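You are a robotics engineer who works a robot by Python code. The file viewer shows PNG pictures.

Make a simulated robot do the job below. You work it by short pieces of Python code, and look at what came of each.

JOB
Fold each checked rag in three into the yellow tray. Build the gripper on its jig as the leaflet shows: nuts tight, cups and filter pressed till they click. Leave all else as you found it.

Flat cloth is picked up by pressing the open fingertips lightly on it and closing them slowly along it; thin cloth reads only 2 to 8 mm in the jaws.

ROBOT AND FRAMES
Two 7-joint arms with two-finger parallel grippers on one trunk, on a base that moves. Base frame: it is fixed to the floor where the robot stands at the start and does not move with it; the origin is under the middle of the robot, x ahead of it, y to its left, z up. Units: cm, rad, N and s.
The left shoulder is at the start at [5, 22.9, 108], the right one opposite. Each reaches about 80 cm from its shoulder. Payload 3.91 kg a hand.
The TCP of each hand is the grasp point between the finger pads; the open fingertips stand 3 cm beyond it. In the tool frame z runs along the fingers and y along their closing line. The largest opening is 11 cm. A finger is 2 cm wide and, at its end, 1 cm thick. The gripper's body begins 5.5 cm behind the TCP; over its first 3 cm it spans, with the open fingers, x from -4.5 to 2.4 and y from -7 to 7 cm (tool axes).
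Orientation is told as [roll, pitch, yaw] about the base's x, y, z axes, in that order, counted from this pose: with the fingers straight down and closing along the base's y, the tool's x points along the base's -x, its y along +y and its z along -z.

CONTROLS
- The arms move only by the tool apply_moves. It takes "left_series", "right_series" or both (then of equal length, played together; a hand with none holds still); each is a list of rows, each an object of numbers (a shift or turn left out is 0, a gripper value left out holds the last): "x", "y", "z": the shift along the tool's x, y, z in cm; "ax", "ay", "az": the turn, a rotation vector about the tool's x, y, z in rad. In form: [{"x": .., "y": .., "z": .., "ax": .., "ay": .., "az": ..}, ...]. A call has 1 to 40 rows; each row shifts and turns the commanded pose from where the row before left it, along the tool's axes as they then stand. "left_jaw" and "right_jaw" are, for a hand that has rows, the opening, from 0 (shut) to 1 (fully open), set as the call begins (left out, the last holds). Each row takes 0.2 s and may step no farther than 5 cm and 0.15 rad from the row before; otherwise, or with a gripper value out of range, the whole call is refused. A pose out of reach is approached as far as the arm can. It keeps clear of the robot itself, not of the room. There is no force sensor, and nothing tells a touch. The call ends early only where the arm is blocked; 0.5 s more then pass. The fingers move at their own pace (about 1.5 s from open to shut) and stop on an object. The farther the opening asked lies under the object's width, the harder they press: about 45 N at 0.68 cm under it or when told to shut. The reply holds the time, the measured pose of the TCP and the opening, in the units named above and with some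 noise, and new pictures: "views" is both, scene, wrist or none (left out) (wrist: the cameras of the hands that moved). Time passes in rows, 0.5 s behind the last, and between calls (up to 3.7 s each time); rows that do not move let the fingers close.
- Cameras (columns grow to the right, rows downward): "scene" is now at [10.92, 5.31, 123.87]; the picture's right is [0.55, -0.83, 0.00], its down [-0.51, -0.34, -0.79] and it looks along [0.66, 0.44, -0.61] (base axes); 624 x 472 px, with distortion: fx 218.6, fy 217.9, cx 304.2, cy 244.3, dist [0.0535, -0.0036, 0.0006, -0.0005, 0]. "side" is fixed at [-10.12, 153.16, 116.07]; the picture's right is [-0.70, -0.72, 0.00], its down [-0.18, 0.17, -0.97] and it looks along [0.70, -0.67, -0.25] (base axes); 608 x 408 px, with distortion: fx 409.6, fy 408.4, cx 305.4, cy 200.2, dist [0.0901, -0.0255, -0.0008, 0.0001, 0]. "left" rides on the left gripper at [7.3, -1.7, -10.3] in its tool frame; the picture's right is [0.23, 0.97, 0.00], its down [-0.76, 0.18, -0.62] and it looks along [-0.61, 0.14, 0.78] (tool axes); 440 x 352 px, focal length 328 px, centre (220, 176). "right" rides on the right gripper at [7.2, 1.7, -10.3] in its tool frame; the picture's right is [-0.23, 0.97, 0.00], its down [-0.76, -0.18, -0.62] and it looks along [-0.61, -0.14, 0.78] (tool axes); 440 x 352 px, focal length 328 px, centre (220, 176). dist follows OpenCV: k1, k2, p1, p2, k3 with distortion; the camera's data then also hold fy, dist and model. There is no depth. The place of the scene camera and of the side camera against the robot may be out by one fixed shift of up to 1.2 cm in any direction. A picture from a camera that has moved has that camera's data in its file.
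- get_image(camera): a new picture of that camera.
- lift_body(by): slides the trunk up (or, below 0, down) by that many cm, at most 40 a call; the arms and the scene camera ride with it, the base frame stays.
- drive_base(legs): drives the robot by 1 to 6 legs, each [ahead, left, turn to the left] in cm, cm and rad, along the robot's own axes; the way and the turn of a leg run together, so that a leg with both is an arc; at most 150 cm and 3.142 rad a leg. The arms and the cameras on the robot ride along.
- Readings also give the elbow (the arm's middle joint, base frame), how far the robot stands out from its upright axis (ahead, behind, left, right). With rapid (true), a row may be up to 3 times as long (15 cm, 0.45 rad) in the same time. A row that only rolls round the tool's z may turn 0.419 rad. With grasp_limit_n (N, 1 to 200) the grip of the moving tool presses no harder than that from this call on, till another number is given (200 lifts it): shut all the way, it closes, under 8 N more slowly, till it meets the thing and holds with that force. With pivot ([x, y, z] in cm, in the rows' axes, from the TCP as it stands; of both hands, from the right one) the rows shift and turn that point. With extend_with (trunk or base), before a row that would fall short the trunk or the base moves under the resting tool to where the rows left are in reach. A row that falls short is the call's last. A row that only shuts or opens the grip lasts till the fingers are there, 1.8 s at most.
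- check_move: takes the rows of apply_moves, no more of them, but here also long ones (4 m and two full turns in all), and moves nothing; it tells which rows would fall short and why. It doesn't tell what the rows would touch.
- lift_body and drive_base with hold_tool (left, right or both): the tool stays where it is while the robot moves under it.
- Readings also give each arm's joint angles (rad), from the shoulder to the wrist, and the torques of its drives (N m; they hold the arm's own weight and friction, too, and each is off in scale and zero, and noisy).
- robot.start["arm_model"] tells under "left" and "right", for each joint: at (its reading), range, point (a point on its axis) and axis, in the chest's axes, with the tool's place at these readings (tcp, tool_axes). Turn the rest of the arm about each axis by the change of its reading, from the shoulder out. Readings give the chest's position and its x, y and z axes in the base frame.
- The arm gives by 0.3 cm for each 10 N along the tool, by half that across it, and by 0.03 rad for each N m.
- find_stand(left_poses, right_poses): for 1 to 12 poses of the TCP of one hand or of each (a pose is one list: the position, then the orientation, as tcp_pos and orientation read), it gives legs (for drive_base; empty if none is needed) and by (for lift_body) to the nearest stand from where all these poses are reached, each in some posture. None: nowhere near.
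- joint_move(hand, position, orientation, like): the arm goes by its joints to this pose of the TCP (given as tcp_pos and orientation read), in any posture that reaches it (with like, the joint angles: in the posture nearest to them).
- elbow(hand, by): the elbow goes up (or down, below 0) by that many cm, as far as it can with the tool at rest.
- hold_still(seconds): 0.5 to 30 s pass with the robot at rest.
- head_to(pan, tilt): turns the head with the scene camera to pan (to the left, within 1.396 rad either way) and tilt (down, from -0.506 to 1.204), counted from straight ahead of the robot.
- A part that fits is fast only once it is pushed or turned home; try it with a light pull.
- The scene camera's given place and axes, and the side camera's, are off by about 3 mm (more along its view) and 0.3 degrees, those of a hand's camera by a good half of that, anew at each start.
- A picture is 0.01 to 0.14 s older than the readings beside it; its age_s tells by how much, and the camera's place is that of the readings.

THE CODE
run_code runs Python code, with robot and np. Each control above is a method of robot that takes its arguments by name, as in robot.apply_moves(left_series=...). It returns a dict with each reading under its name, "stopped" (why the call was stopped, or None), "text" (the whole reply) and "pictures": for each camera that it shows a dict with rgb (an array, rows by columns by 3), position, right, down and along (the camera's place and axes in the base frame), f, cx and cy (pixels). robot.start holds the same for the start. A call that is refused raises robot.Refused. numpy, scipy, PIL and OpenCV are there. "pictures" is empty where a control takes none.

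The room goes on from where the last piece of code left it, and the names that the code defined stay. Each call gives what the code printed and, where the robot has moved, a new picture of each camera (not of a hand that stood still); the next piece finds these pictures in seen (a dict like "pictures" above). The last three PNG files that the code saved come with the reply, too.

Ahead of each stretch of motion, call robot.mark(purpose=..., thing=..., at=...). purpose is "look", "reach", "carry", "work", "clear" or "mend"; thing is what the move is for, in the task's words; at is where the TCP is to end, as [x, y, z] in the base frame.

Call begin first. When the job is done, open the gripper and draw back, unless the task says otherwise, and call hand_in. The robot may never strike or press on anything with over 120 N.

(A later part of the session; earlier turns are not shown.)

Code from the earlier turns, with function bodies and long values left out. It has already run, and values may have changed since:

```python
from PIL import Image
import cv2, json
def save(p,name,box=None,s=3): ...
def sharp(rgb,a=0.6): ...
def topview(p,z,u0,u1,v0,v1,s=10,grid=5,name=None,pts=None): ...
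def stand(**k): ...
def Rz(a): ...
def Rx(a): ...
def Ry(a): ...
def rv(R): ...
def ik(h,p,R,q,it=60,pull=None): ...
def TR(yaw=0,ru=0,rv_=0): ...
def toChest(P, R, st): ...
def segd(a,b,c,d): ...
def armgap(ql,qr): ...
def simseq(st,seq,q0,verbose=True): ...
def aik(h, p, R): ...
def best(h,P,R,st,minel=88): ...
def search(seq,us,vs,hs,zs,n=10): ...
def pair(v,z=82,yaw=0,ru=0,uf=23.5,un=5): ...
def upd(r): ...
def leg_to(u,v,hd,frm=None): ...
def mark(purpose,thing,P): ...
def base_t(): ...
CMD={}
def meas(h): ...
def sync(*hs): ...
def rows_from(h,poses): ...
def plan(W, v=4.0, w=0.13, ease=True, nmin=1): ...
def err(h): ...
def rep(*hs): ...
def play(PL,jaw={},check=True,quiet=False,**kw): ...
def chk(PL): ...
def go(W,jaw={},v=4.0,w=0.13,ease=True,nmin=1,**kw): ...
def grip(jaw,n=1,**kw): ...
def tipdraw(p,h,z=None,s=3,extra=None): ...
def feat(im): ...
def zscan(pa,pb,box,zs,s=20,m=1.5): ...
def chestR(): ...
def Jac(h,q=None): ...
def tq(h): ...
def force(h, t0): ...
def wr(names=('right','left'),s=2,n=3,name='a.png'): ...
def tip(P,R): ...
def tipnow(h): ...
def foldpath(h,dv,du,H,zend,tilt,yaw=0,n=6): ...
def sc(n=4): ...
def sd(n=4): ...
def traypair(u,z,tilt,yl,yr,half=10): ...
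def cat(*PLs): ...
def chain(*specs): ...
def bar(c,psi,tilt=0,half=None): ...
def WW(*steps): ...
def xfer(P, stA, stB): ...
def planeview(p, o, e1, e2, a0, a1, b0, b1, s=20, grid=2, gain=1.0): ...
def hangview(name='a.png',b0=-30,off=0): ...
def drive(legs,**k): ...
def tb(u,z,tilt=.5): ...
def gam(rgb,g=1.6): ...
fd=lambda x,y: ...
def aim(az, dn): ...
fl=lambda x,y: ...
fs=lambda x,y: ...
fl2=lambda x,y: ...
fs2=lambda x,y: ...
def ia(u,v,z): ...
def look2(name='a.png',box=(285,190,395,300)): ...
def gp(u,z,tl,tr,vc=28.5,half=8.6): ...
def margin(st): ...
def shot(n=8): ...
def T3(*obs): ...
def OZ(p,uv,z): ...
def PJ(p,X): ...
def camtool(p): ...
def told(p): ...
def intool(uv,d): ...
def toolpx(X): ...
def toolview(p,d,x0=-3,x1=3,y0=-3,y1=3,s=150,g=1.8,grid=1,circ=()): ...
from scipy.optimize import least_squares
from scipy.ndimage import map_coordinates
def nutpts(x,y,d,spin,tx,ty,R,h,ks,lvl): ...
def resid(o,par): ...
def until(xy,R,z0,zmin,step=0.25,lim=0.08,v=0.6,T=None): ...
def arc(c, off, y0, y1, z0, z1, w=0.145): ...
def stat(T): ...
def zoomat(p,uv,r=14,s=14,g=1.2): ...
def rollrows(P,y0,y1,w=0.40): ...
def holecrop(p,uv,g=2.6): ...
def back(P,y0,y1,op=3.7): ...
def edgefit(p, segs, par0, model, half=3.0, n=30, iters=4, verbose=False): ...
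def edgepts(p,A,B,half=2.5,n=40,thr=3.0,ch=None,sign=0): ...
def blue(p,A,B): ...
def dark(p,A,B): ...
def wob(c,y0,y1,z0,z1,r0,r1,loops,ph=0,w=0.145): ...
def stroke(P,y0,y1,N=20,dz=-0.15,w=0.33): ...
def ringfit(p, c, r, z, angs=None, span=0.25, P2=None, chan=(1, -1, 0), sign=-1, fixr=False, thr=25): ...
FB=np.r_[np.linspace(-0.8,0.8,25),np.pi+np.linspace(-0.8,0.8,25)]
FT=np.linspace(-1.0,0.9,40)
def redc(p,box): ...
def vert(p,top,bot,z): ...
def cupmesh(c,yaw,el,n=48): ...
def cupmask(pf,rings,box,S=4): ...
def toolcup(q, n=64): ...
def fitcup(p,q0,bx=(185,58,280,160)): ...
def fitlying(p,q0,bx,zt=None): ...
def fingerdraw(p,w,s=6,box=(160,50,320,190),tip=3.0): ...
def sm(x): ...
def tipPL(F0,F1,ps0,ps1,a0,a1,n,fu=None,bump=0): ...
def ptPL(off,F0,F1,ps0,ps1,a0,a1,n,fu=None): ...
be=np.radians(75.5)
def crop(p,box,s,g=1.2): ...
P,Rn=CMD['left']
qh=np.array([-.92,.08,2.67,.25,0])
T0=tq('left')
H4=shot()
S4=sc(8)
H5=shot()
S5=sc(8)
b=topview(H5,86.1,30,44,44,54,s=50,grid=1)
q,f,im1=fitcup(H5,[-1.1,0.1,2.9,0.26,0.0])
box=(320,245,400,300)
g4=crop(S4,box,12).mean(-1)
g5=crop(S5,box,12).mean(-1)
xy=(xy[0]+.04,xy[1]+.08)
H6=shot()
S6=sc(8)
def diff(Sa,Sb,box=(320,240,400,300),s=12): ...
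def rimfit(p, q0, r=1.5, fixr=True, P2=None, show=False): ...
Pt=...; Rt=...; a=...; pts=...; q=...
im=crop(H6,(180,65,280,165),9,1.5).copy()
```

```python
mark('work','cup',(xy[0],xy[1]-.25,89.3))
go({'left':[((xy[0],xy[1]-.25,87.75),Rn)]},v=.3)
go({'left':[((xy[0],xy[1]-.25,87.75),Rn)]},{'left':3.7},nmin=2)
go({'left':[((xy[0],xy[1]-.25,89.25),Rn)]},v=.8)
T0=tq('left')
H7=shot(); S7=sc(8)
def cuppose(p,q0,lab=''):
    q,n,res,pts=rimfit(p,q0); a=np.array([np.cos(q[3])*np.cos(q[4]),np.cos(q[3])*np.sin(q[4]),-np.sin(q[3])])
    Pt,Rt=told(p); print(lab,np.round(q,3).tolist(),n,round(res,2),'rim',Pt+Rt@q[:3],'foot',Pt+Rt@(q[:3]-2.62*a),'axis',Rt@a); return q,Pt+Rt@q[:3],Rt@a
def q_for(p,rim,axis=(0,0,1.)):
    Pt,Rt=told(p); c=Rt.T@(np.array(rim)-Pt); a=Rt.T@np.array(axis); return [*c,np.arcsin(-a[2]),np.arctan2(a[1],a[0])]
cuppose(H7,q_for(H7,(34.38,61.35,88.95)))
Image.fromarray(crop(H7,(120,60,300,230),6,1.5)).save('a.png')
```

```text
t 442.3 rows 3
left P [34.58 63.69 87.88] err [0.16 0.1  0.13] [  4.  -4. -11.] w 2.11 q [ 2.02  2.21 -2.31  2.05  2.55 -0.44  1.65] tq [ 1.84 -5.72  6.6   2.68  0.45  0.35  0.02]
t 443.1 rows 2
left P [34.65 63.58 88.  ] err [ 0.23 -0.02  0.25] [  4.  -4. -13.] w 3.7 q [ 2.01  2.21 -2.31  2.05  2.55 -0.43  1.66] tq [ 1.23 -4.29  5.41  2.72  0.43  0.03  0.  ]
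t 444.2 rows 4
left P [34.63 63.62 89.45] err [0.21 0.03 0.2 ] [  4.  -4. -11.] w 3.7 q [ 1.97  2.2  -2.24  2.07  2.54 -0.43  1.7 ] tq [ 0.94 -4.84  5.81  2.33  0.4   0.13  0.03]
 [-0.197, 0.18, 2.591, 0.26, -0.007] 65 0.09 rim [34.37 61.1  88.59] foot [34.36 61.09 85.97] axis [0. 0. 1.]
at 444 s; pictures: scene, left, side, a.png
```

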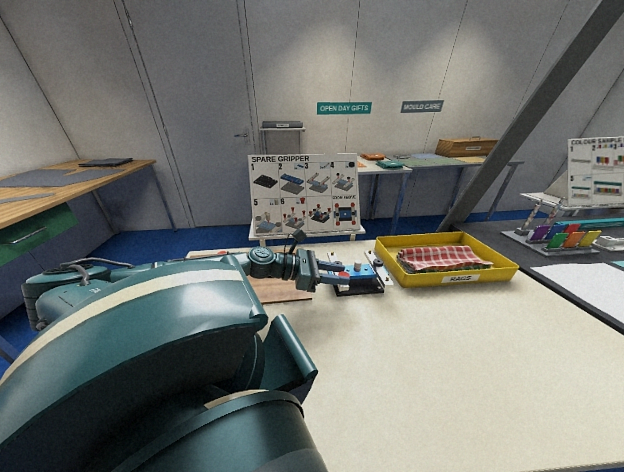

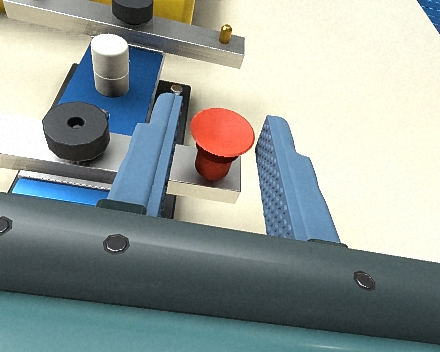

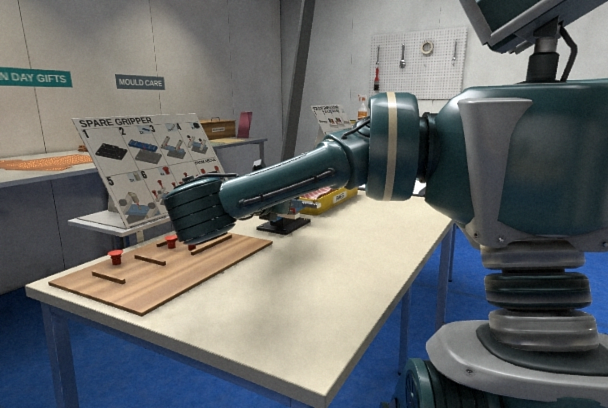

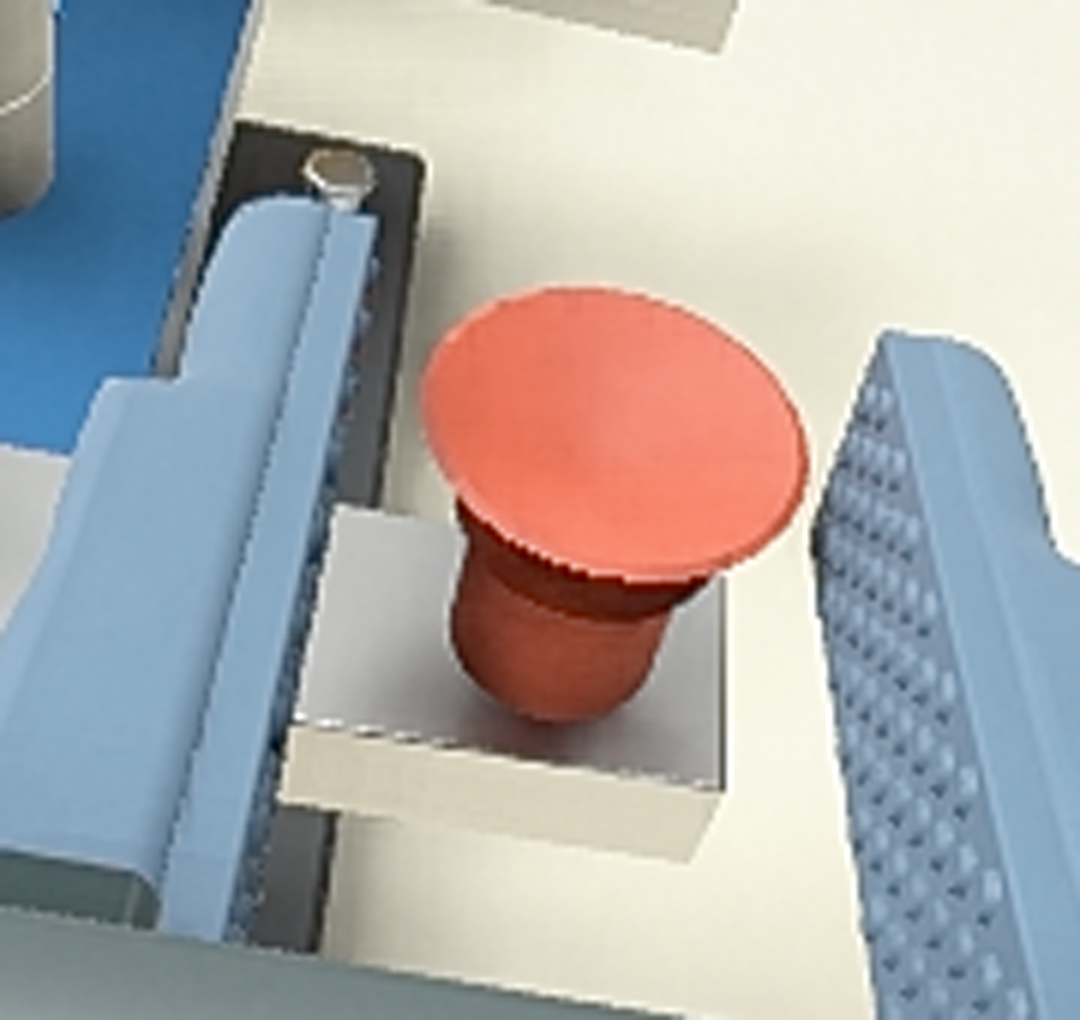

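```python
Image.fromarray(topview(H7,86.05,31,38,57,65,s=110,grid=1)).save('b.png')
xy=(CMD['left'][0][0]-.1,CMD['left'][0][1]-.5)
mark('work','cup',(xy[0],xy[1],88.5))
go({'left':[((xy[0],xy[1],89.2),Rn)]},v=.4,quiet=True)
T0=tq('left'); print(err('left'))
grip({'left':0},grasp_limit_n=20); stat(T0)
H8=shot(); S8=sc(8); cuppose(H8,q_for(H8,(34.37,61.1,88.6)))
until(xy,Rn,89.0,88.8,step=.2,lim=.9,v=.4,T=T0)
H9=shot(); S9=sc(8); cuppose(H9,q_for(H9,(34.37,61.1,88.6)))
Image.fromarray(diff(S7,S9)).save('c.png')
Image.fromarray(crop(H9,(120,60,300,230),6,1.5)).save('a.png')
```

```text
(array([ 0.15, -0.02,  0.2 ]), array([ 0.  , -0.  , -0.01]))
t 446.4 rows 1
left P [34.48 63.08 89.4 ] err [ 0.16 -0.02  0.2 ] [  4.  -4. -12.] w 2.81 q [ 1.97  2.19 -2.25  2.08  2.54 -0.41  1.7 ] tq [ 1.32 -4.44  5.51  2.12  0.41  0.08 -0.02]
meas [34.48 63.08 89.4 ] err [ 0.16 -0.02  0.2 ] [  4.  -4. -12.] F [ 0.49 -2.2  -0.41] w 2.81 q7 1.7 t7 -0.02
 [-0.556, 0.166, 2.417, 0.304, 0.031] 68 0.26 rim [34.23 60.83 88.26] foot [34.32 60.7  85.65] axis [-0.03  0.05  1.  ]
cmd z 89.00 meas [34.47 63.08 89.31] err [ 0.15 -0.02  0.31] [  2.  -5. -13.] F [ 0.66 -1.38  1.88] w 2.81 t7 0.05
cmd z 88.80 meas [34.48 63.11 89.25] err [0.16 0.01 0.45] [  2.  -8. -13.] F [ 0.95 -1.89  3.53] w 2.81 t7 0.09
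 [-0.537, 0.152, 2.396, 0.293, 0.027] 68 0.26 rim [34.22 60.86 88.1 ] foot [34.31 60.75 85.49] axis [-0.03  0.04  1.  ]
at 448 s; pictures: scene, left, side, b.png, c.png, a.png
```

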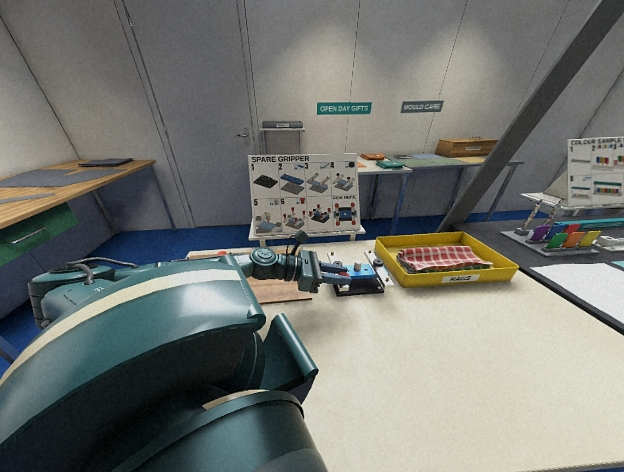

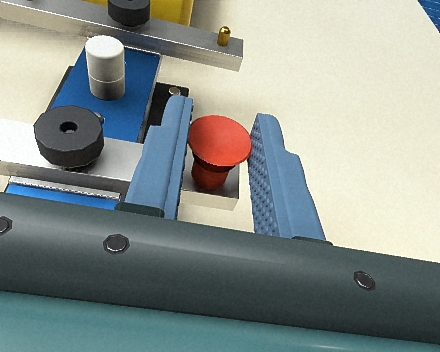

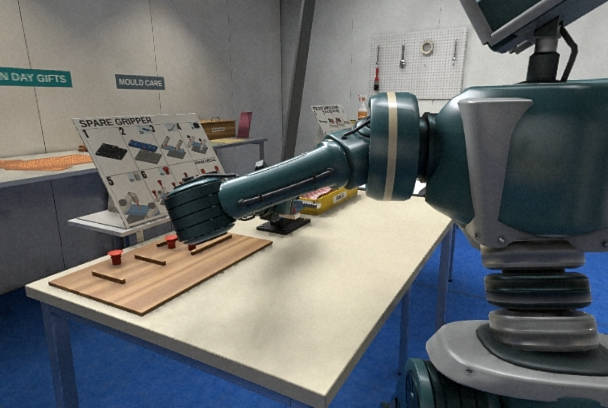

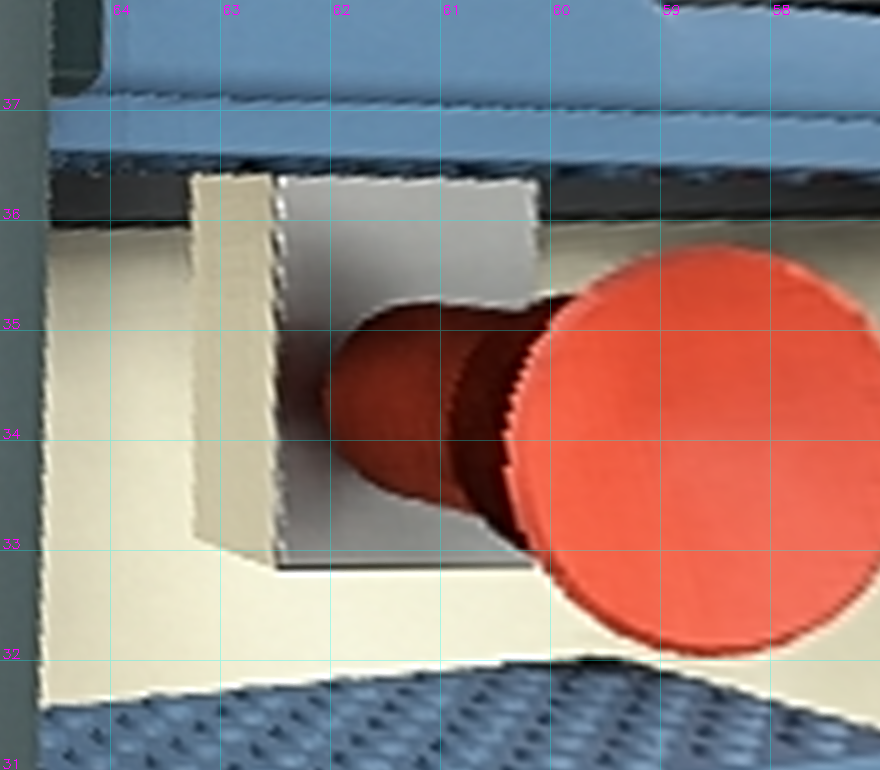

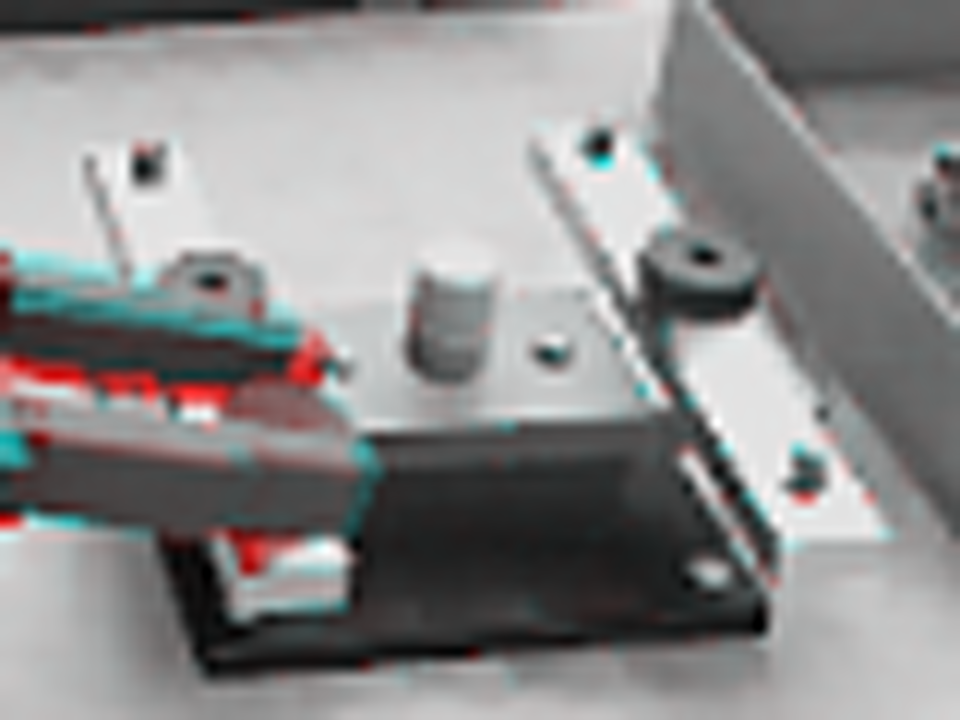

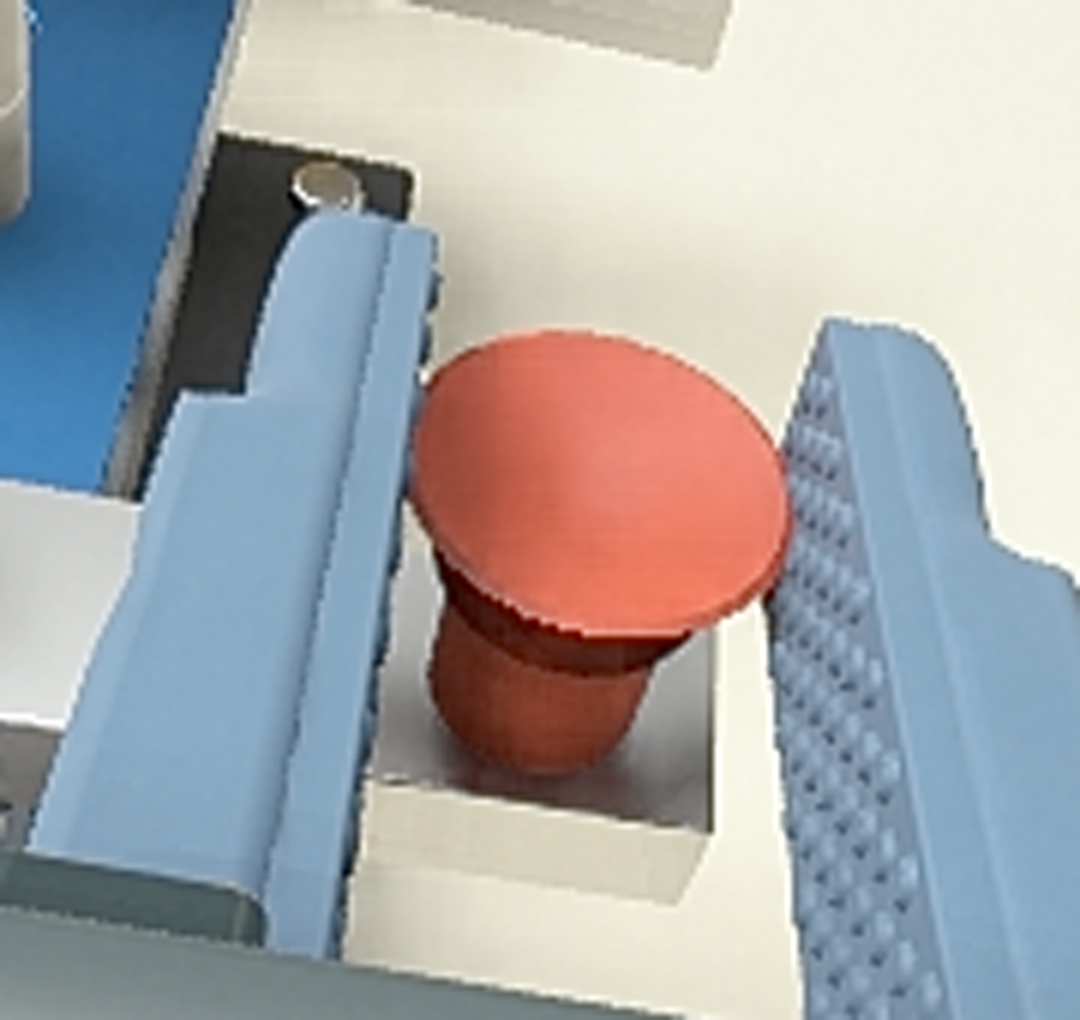

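```python
until(xy,Rn,88.6,88.4,step=.2,lim=1.2,v=.4,T=T0)
H10=shot(); S10=sc(8)
Image.fromarray(diff(S7,S10)).save('c.png')
Image.fromarray(np.hstack([topview(p,86.05,32,37,60,64,s=110,grid=1) for p in (H7,H8,H9,H10)])).save('b.png')
Image.fromarray(crop(H10,(120,60,300,230),6,1.5)).save('a.png')
```

```text
cmd z 88.60 meas [34.44 63.11 89.22] err [0.12 0.01 0.62] [ -2. -12. -12.] F [-0.55 -1.83  7.52] w 2.81 t7 0.11
cmd z 88.40 meas [34.38 63.07 89.13] err [ 0.06 -0.02  0.73] [ -6. -13. -14.] F [-0.8  -1.04  9.93] w 2.81 t7 0.13
at 449 s; pictures: scene, side, c.png, b.png, a.png
```

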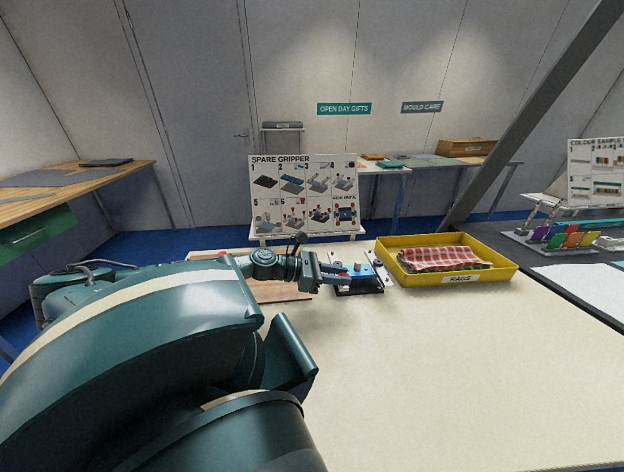

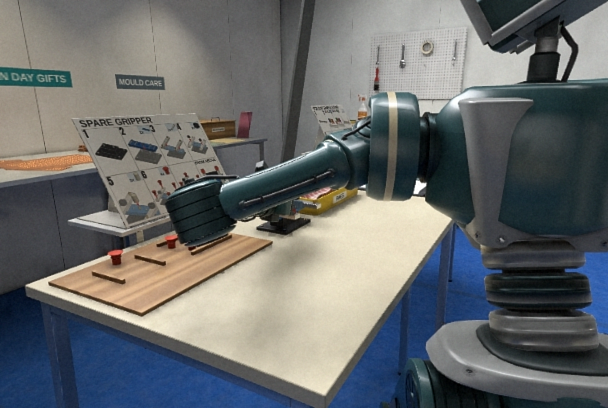

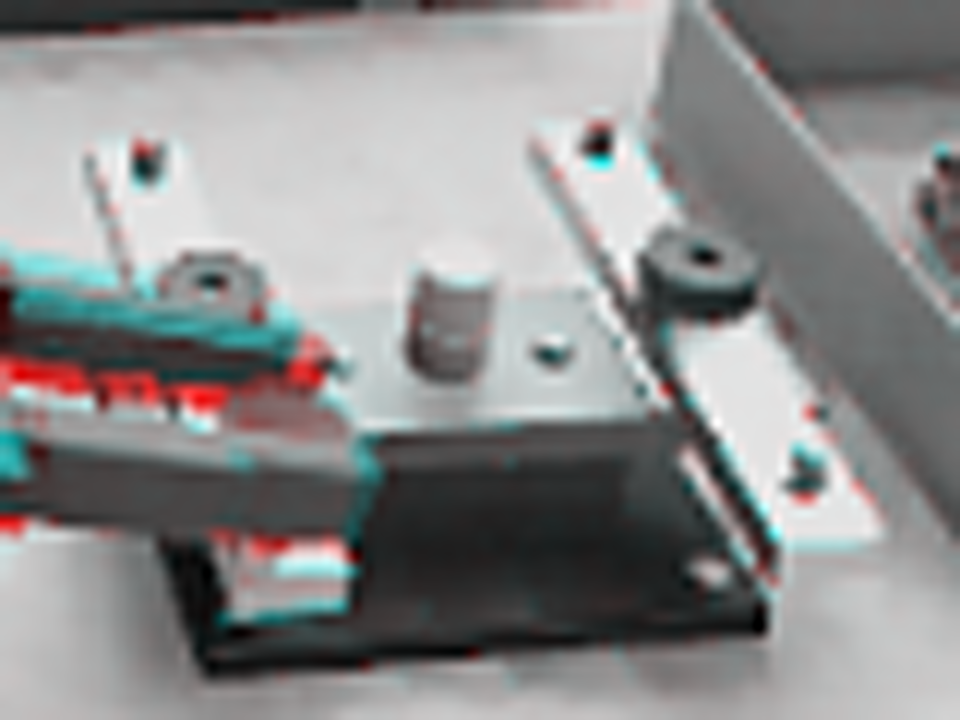

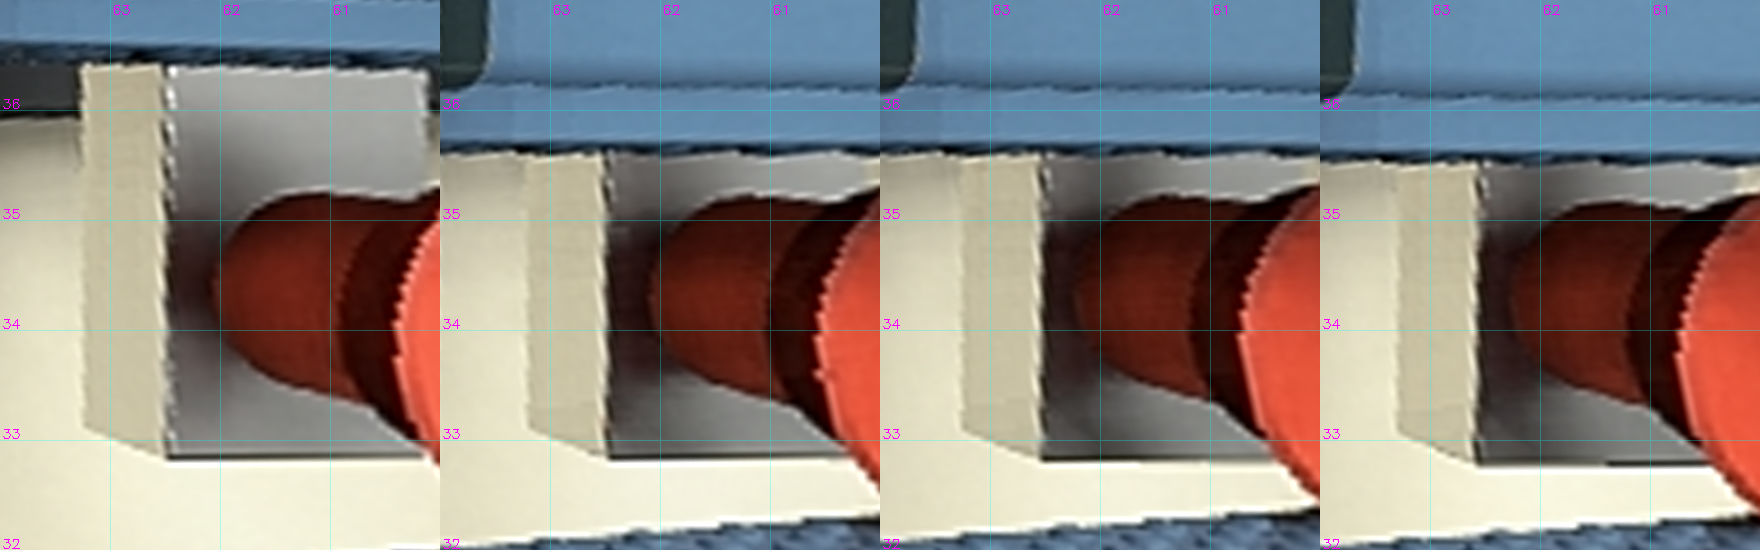

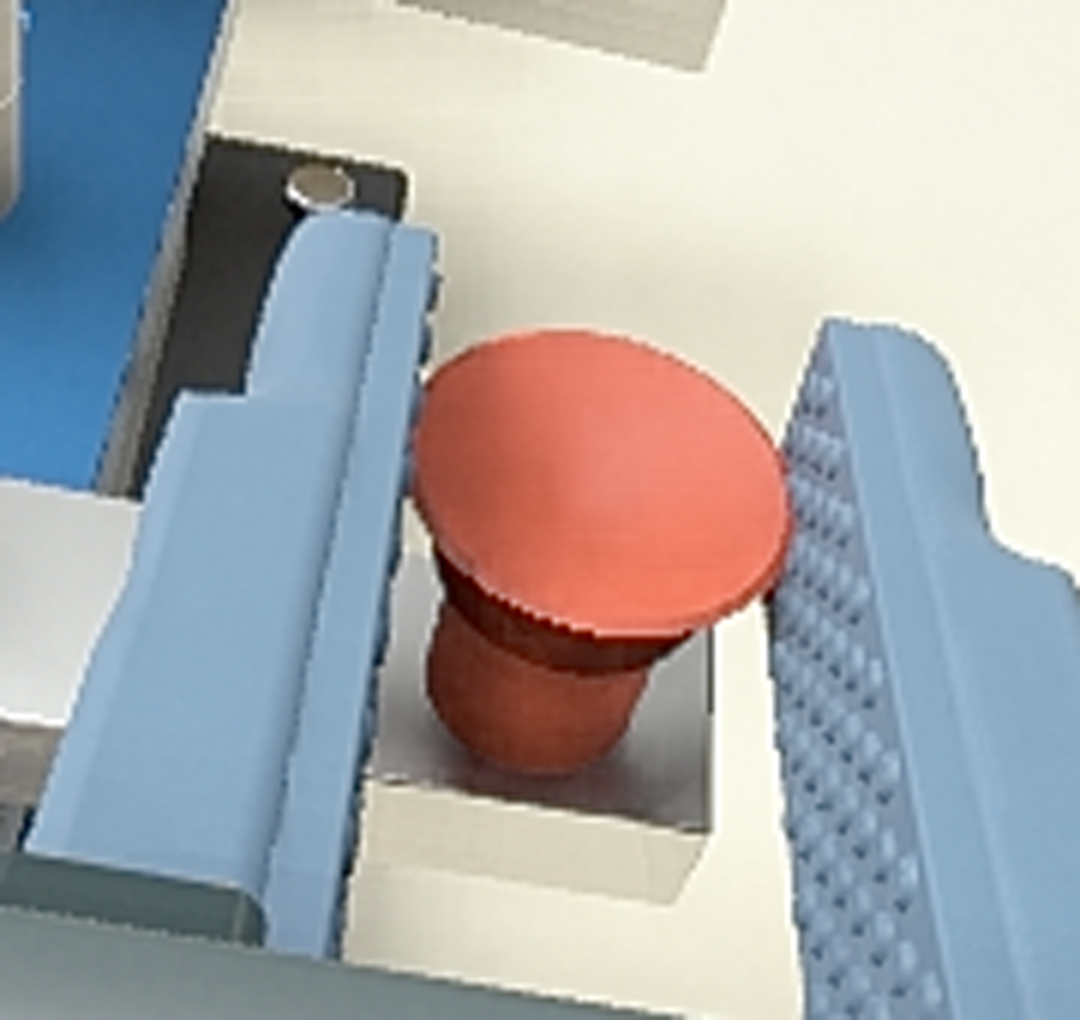

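```python
mark('work','cup',(xy[0],xy[1],89.45))
go({'left':[((xy[0],xy[1],89.45),Rn)]},v=.5,quiet=True); stat(T0)
H11=shot(); S11=sc(8)
Image.fromarray(diff(S7,S11)).save('c.png')
Image.fromarray(np.hstack([topview(p,86.05,32,37,60,64,s=110,grid=1) for p in (H9,H10,H11)])).save('b.png')
```

```text
meas [34.55 63.04 89.51] err [ 0.23 -0.05  0.06] [  9.   4. -14.] F [-0.5  -1.48 -4.51] w 2.81 q7 1.712 t7 -0.21
at 450 s; pictures: scene, left, side, c.png, b.png
```

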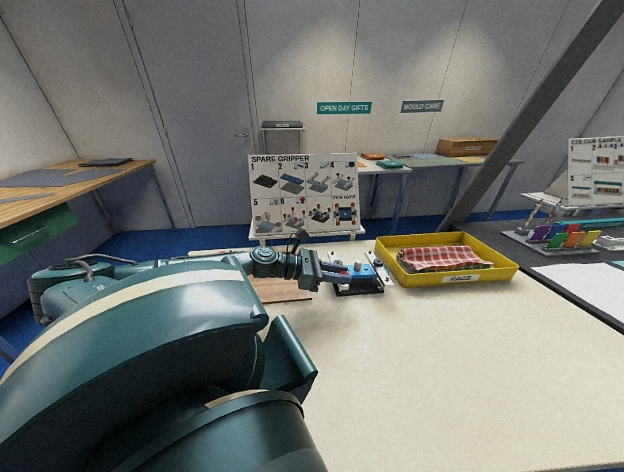

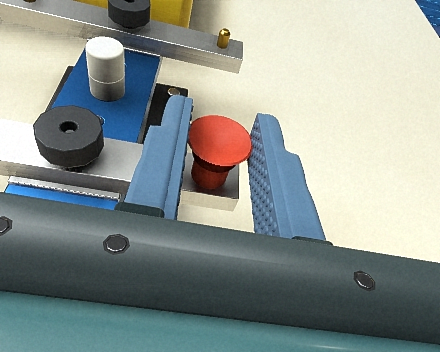

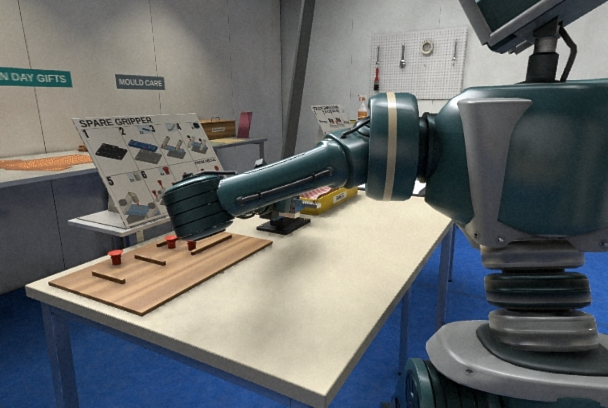

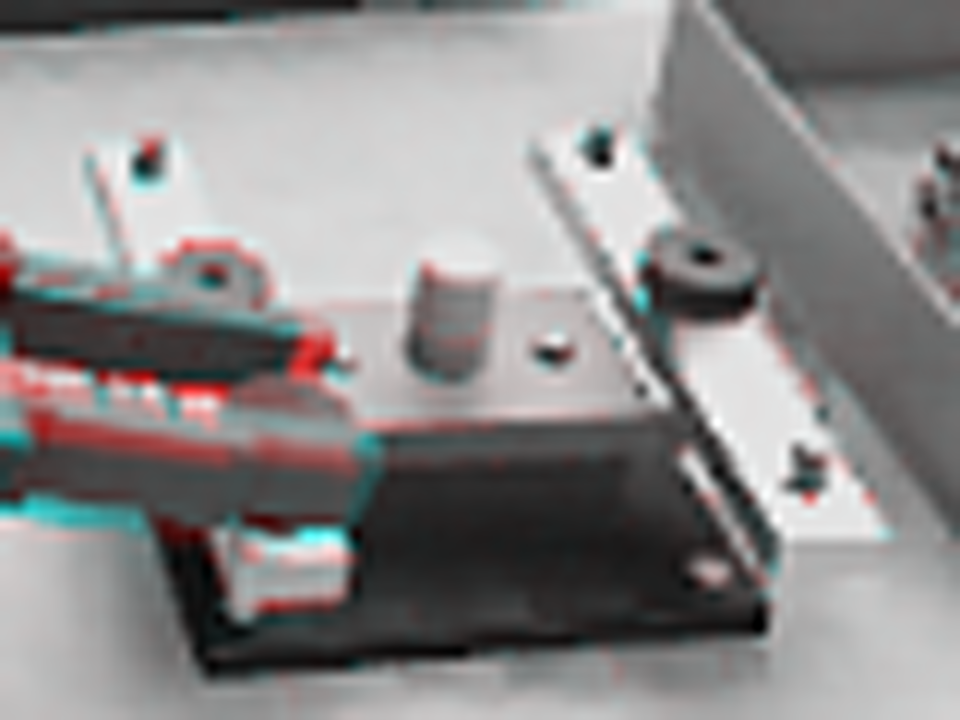

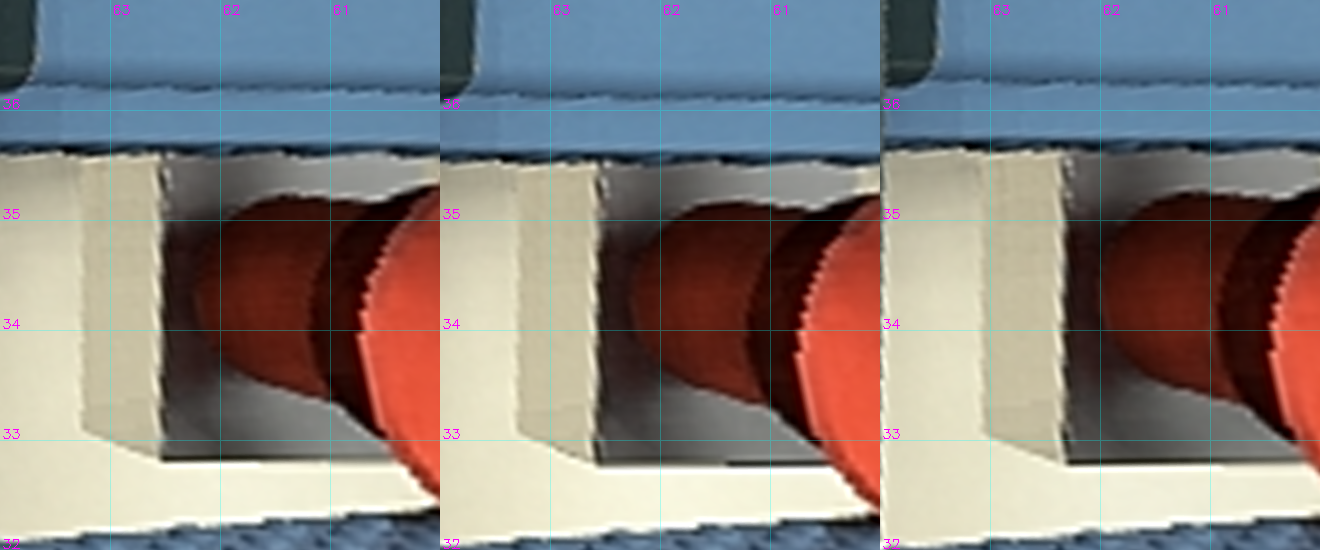

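```python
mark('clear','cup',(xy[0],xy[1]+1,91.5))
go({'left':[((xy[0],xy[1],89.05),Rn)]},v=.5,quiet=True)
go({'left':[((xy[0],xy[1],89.05),Rn)]},{'left':4.4},nmin=2,quiet=True)
toff=np.array([0,0,3.]); F0=CMD['left'][0]+Rn@toff
PL1=ptPL(toff,F0,np.array([48.8,83.0,85.4]),np.pi/2,0,be,0,20,fu=lambda s,e:np.array([sm((s-.1)/.8),sm((s-.05)/.8),0]))
zs=[F0[2]+(92-F0[2])*sm((i+1)/20/.25)+(85.4-92)*sm(((i+1)/20-.55)/.45) for i in range(20)]
PL1={'left':[(P+np.array([0,0,z-F0[2]]),R) for (P,R),z in zip(PL1['left'],zs)]}
rows=rows_from('left',PL1['left']); print(max(np.linalg.norm([r['ax'],r['ay'],r['az']]) for r in rows),max(np.linalg.norm([r['x'],r['y'],r['z']]) for r in rows))
r=chk(PL1)
if 'every row' in r['text']:
    mark('reach','cup',PL1['left'][-1][0])
    play(PL1)
    I1=shot(); SI=sc(8); save(gam(sharp(I1['rgb']),1.3),'a.png',s=2)
    Image.fromarray(crop(SI,(310,240,410,305),12)).save('b.png')
```

```text
0.13293925111545765 2.3174725206538533
20 rows: every row is in reach
t 456.1 rows 20
left P [49.14 82.9  88.68] err [ 0.34 -0.1   0.28] [-2. -5. -7.] w 4.39 q [ 1.57  1.92 -1.57  1.58  1.57 -1.56  0.82] tq [ 3.15  0.34  6.35 -0.43  0.13 -0.11  0.  ]
at 456 s; pictures: scene, left, side, a.png, b.png
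```

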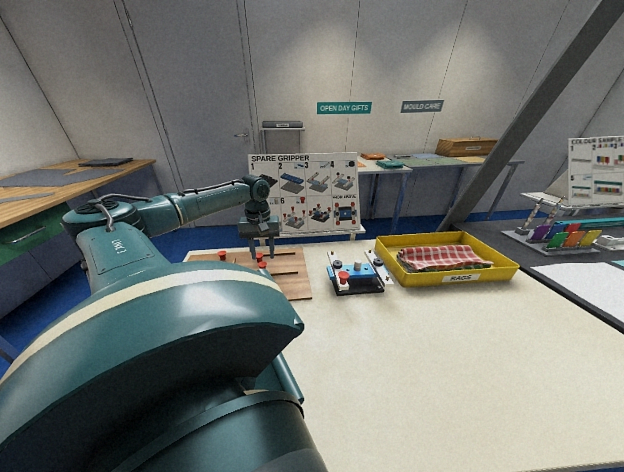

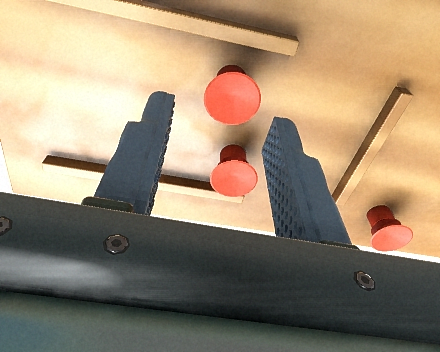

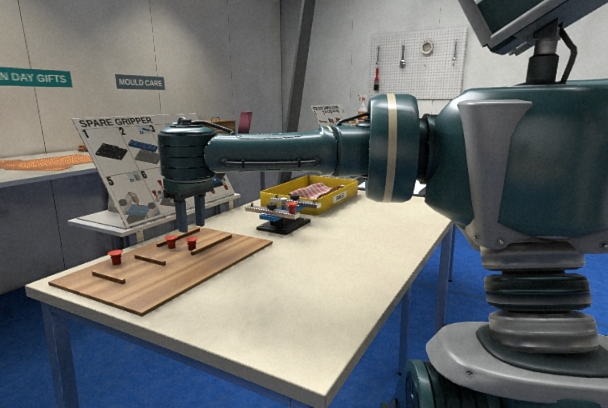

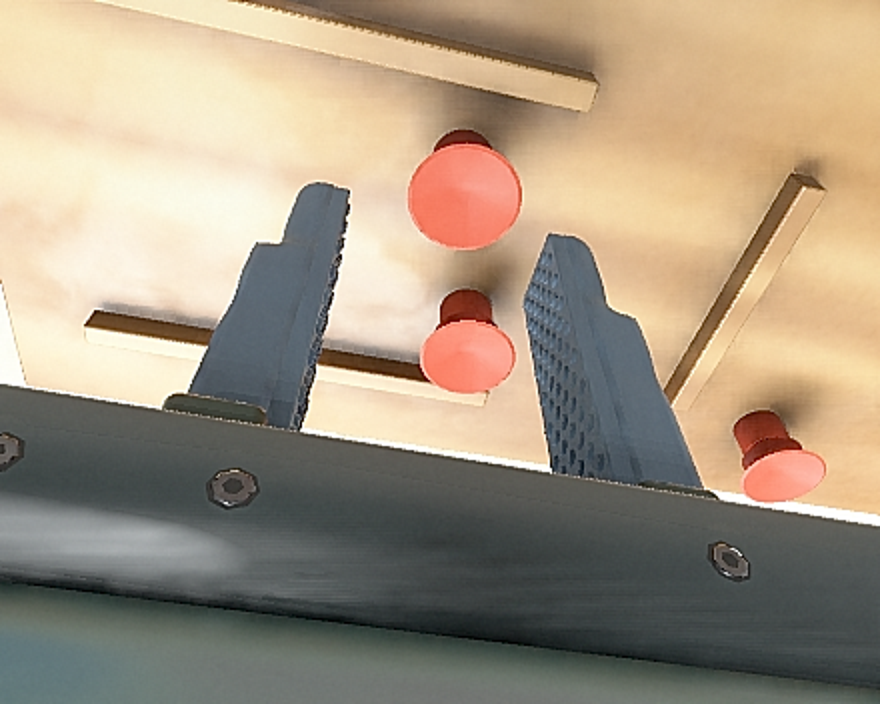

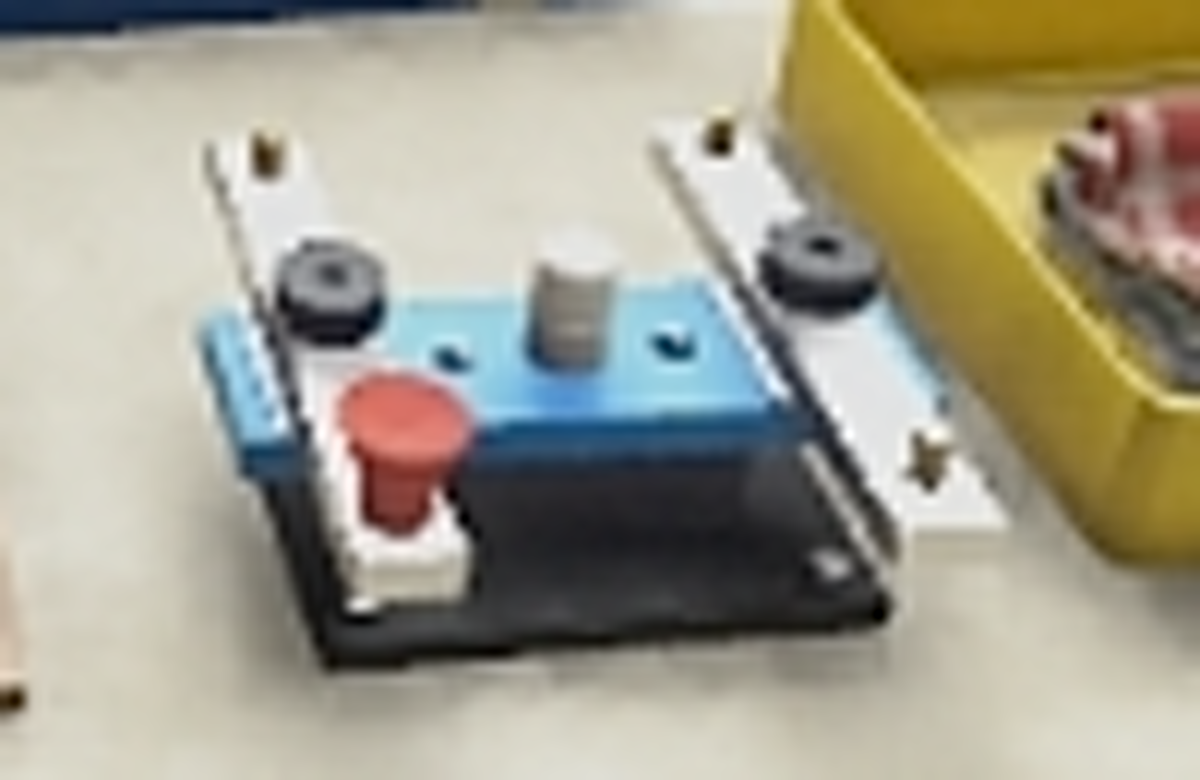

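```python
for uv in [(232.5,98),(234,178),(392,237.5)]:
    c=OZ(I1,uv,83.2); print(c,ringfit(I1,c[:2],1.5,83.2,angs=np.linspace(-2.0,2.0,40)))
    cuppose(I1,q_for(I1,c))
print(told(I1)[0],I1['tcp'][0],err('left'))
Image.fromarray(topview(I1,81.3,42,62,76,102,s=40,grid=1)).save('a.png')
```

```text
[48.9  83.43 83.2 ] ([48.996, 83.457, 1.48], 40, 0.005)
 [-0.028, 0.67, 5.672, 1.604, -3.284] 72 0.11 rim [49.11 83.49 82.98] foot [49.21 83.49 80.36] axis [-0.04 -0.    1.  ]
[54.05 84.82 83.2 ] ([54.156, 84.856, 1.475], 40, 0.008)
 [-5.379, 2.172, 5.955, 1.524, -3.023] 69 0.19 rim [54.47 84.95 82.72] foot [54.36 84.96 80.11] axis [ 0.04 -0.    1.  ]
[56.89 97.34 83.2 ] ([57.066, 97.442, 1.422], 40, 0.02)
 [-8.245, 15.052, 5.778, 1.675, -3.079] 60 0.2 rim [57.43 97.81 82.89] foot [57.71 97.78 80.29] axis [-0.11  0.01  0.99]
[49.04 82.83 88.65] [49.14 82.9  88.68] (array([ 0.34, -0.1 ,  0.28]), array([-0.  , -0.  , -0.01]))
at 456 s; pictures: a.png
```

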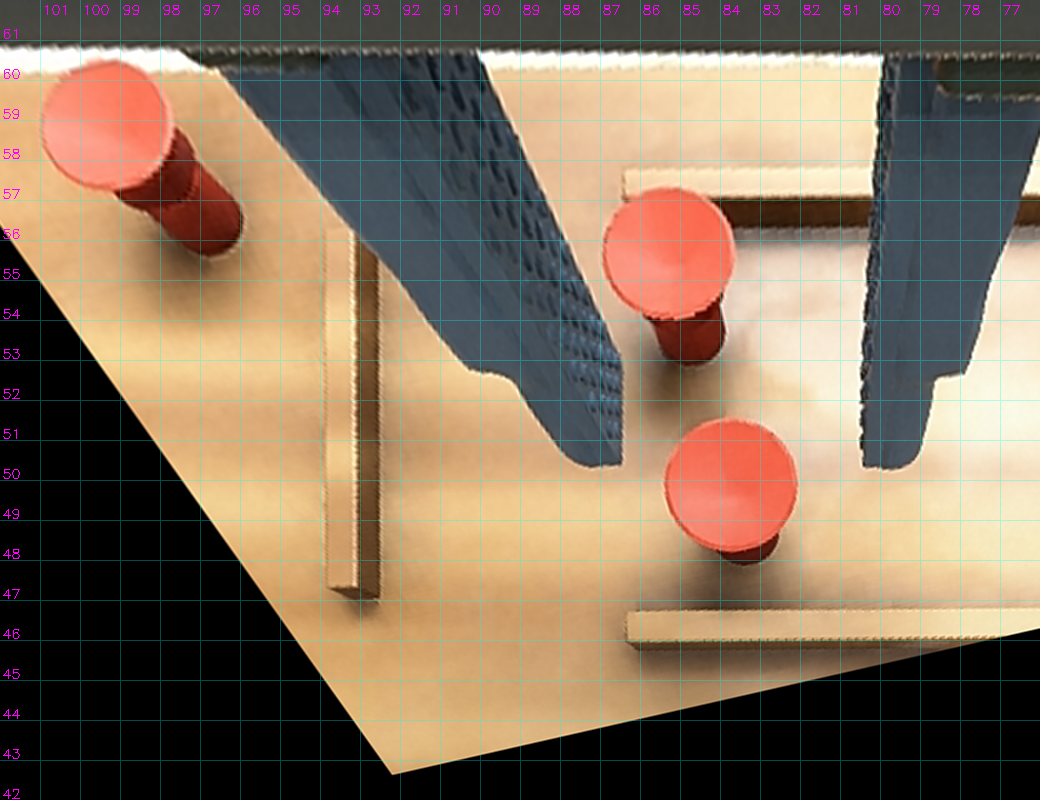

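```python
Rv=TR(0)
mark('reach','cup',(48.68,83.56,83.9))
go({'left':[((48.68,83.56,86.6),Rv),((48.68,83.56,83.9),Rv)]},{'left':4.2},v=1.5,grasp_limit_n=6)
I2=shot(); cuppose(I2,q_for(I2,(49.05,83.47,83.1)),'open')
print(ringfit(I2,(-.13,.08),1.5,1.0,P2=toolpx))
Image.fromarray(crop(I2,(140,60,320,240),5,1.3)).save('a.png')
```

```text
t 457.7 rows 5
left P [49.05 83.48 84.18] err [ 0.37 -0.08  0.28] [-0. -5. -6.] w 4.19 q [ 1.53  1.92 -1.69  1.57  1.58 -1.41  0.81] tq [ 2.36  1.14  6.1  -0.22  0.05 -0.05  0.04]
open [-0.164, 0.116, 1.164, 1.591, -2.855] 64 0.12 rim [49.15 83.51 83.03] foot [49.21 83.49 80.41] axis [-0.02  0.01  1.  ]
([-0.047, 0.091, 1.479], 72, 0.005)
at 458 s; pictures: scene, left, side, a.png
```

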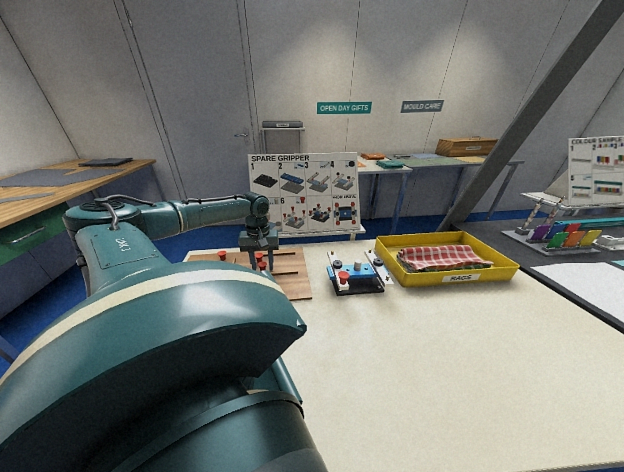

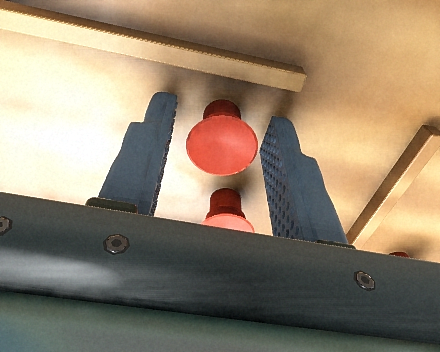

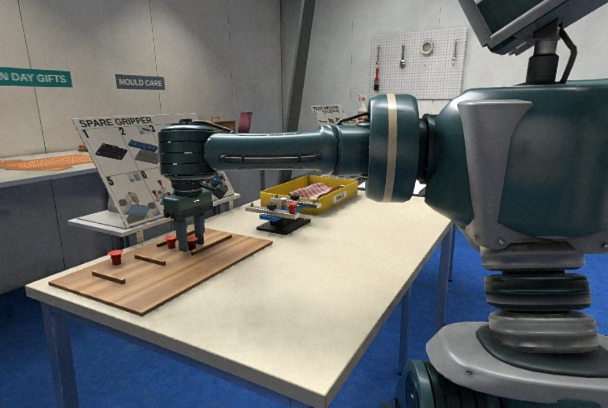

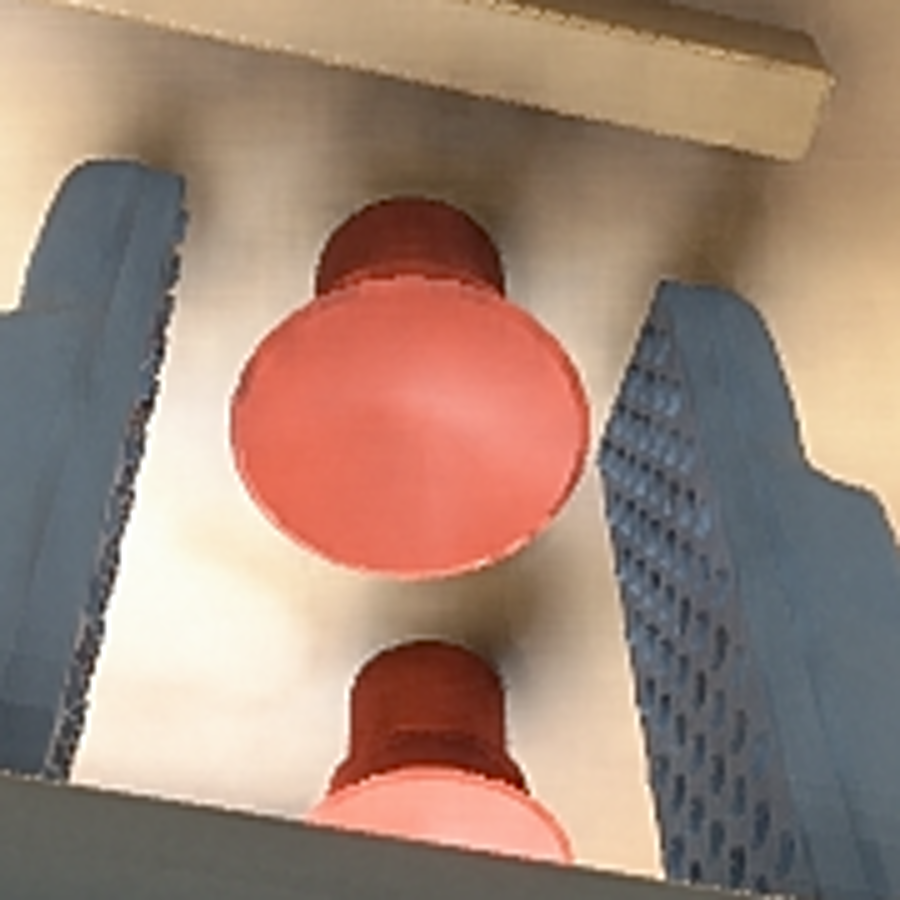

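```python
grip({'left':0},grasp_limit_n=5)
I3=shot()
upd(robot.hold_still(seconds=1.5))
I4=shot()
print(FT[[0,-1]],FB[[0,-1]])
def inhand(p,d=1.1):
    a=ringfit(p,(-.1,.08),1.5,d,P2=toolpx,angs=FB); b=ringfit(p,(-.1,.08),.9,d+2.6,P2=toolpx,angs=FT,fixr=True); print('rim',a,'foot',b,'w',p['w']); return a[0],b[0]
for p in (I2,I3,I4): inhand(p)
Image.fromarray(np.hstack([crop(p,(160,70,290,200),5,1.3) for p in (I3,I4)])).save('a.png')
```

```text
t 459.1 rows 1
left P [49.05 83.5  84.18] err [ 0.37 -0.06  0.28] [-0. -5. -6.] w 2.87 q [ 1.52  1.92 -1.69  1.57  1.58 -1.41  0.81] tq [ 2.38  0.63  6.05 -0.31  0.08 -0.04  0.02]
[-1.   0.9] [-0.8   3.94]
rim ([-0.111, 0.112, 1.492], 49, 0.009) foot ([-0.124, 0.114, 0.9], 40, 0.005) w 4.19
rim ([-0.113, 0.079, 1.496], 49, 0.011) foot ([-0.122, 0.083, 0.9], 40, 0.0) w 2.87
rim ([-0.112, 0.078, 1.496], 50, 0.01) foot ([-0.122, 0.085, 0.9], 40, 0.003) w 2.87
at 461 s; pictures: scene, left, side, a.png
```

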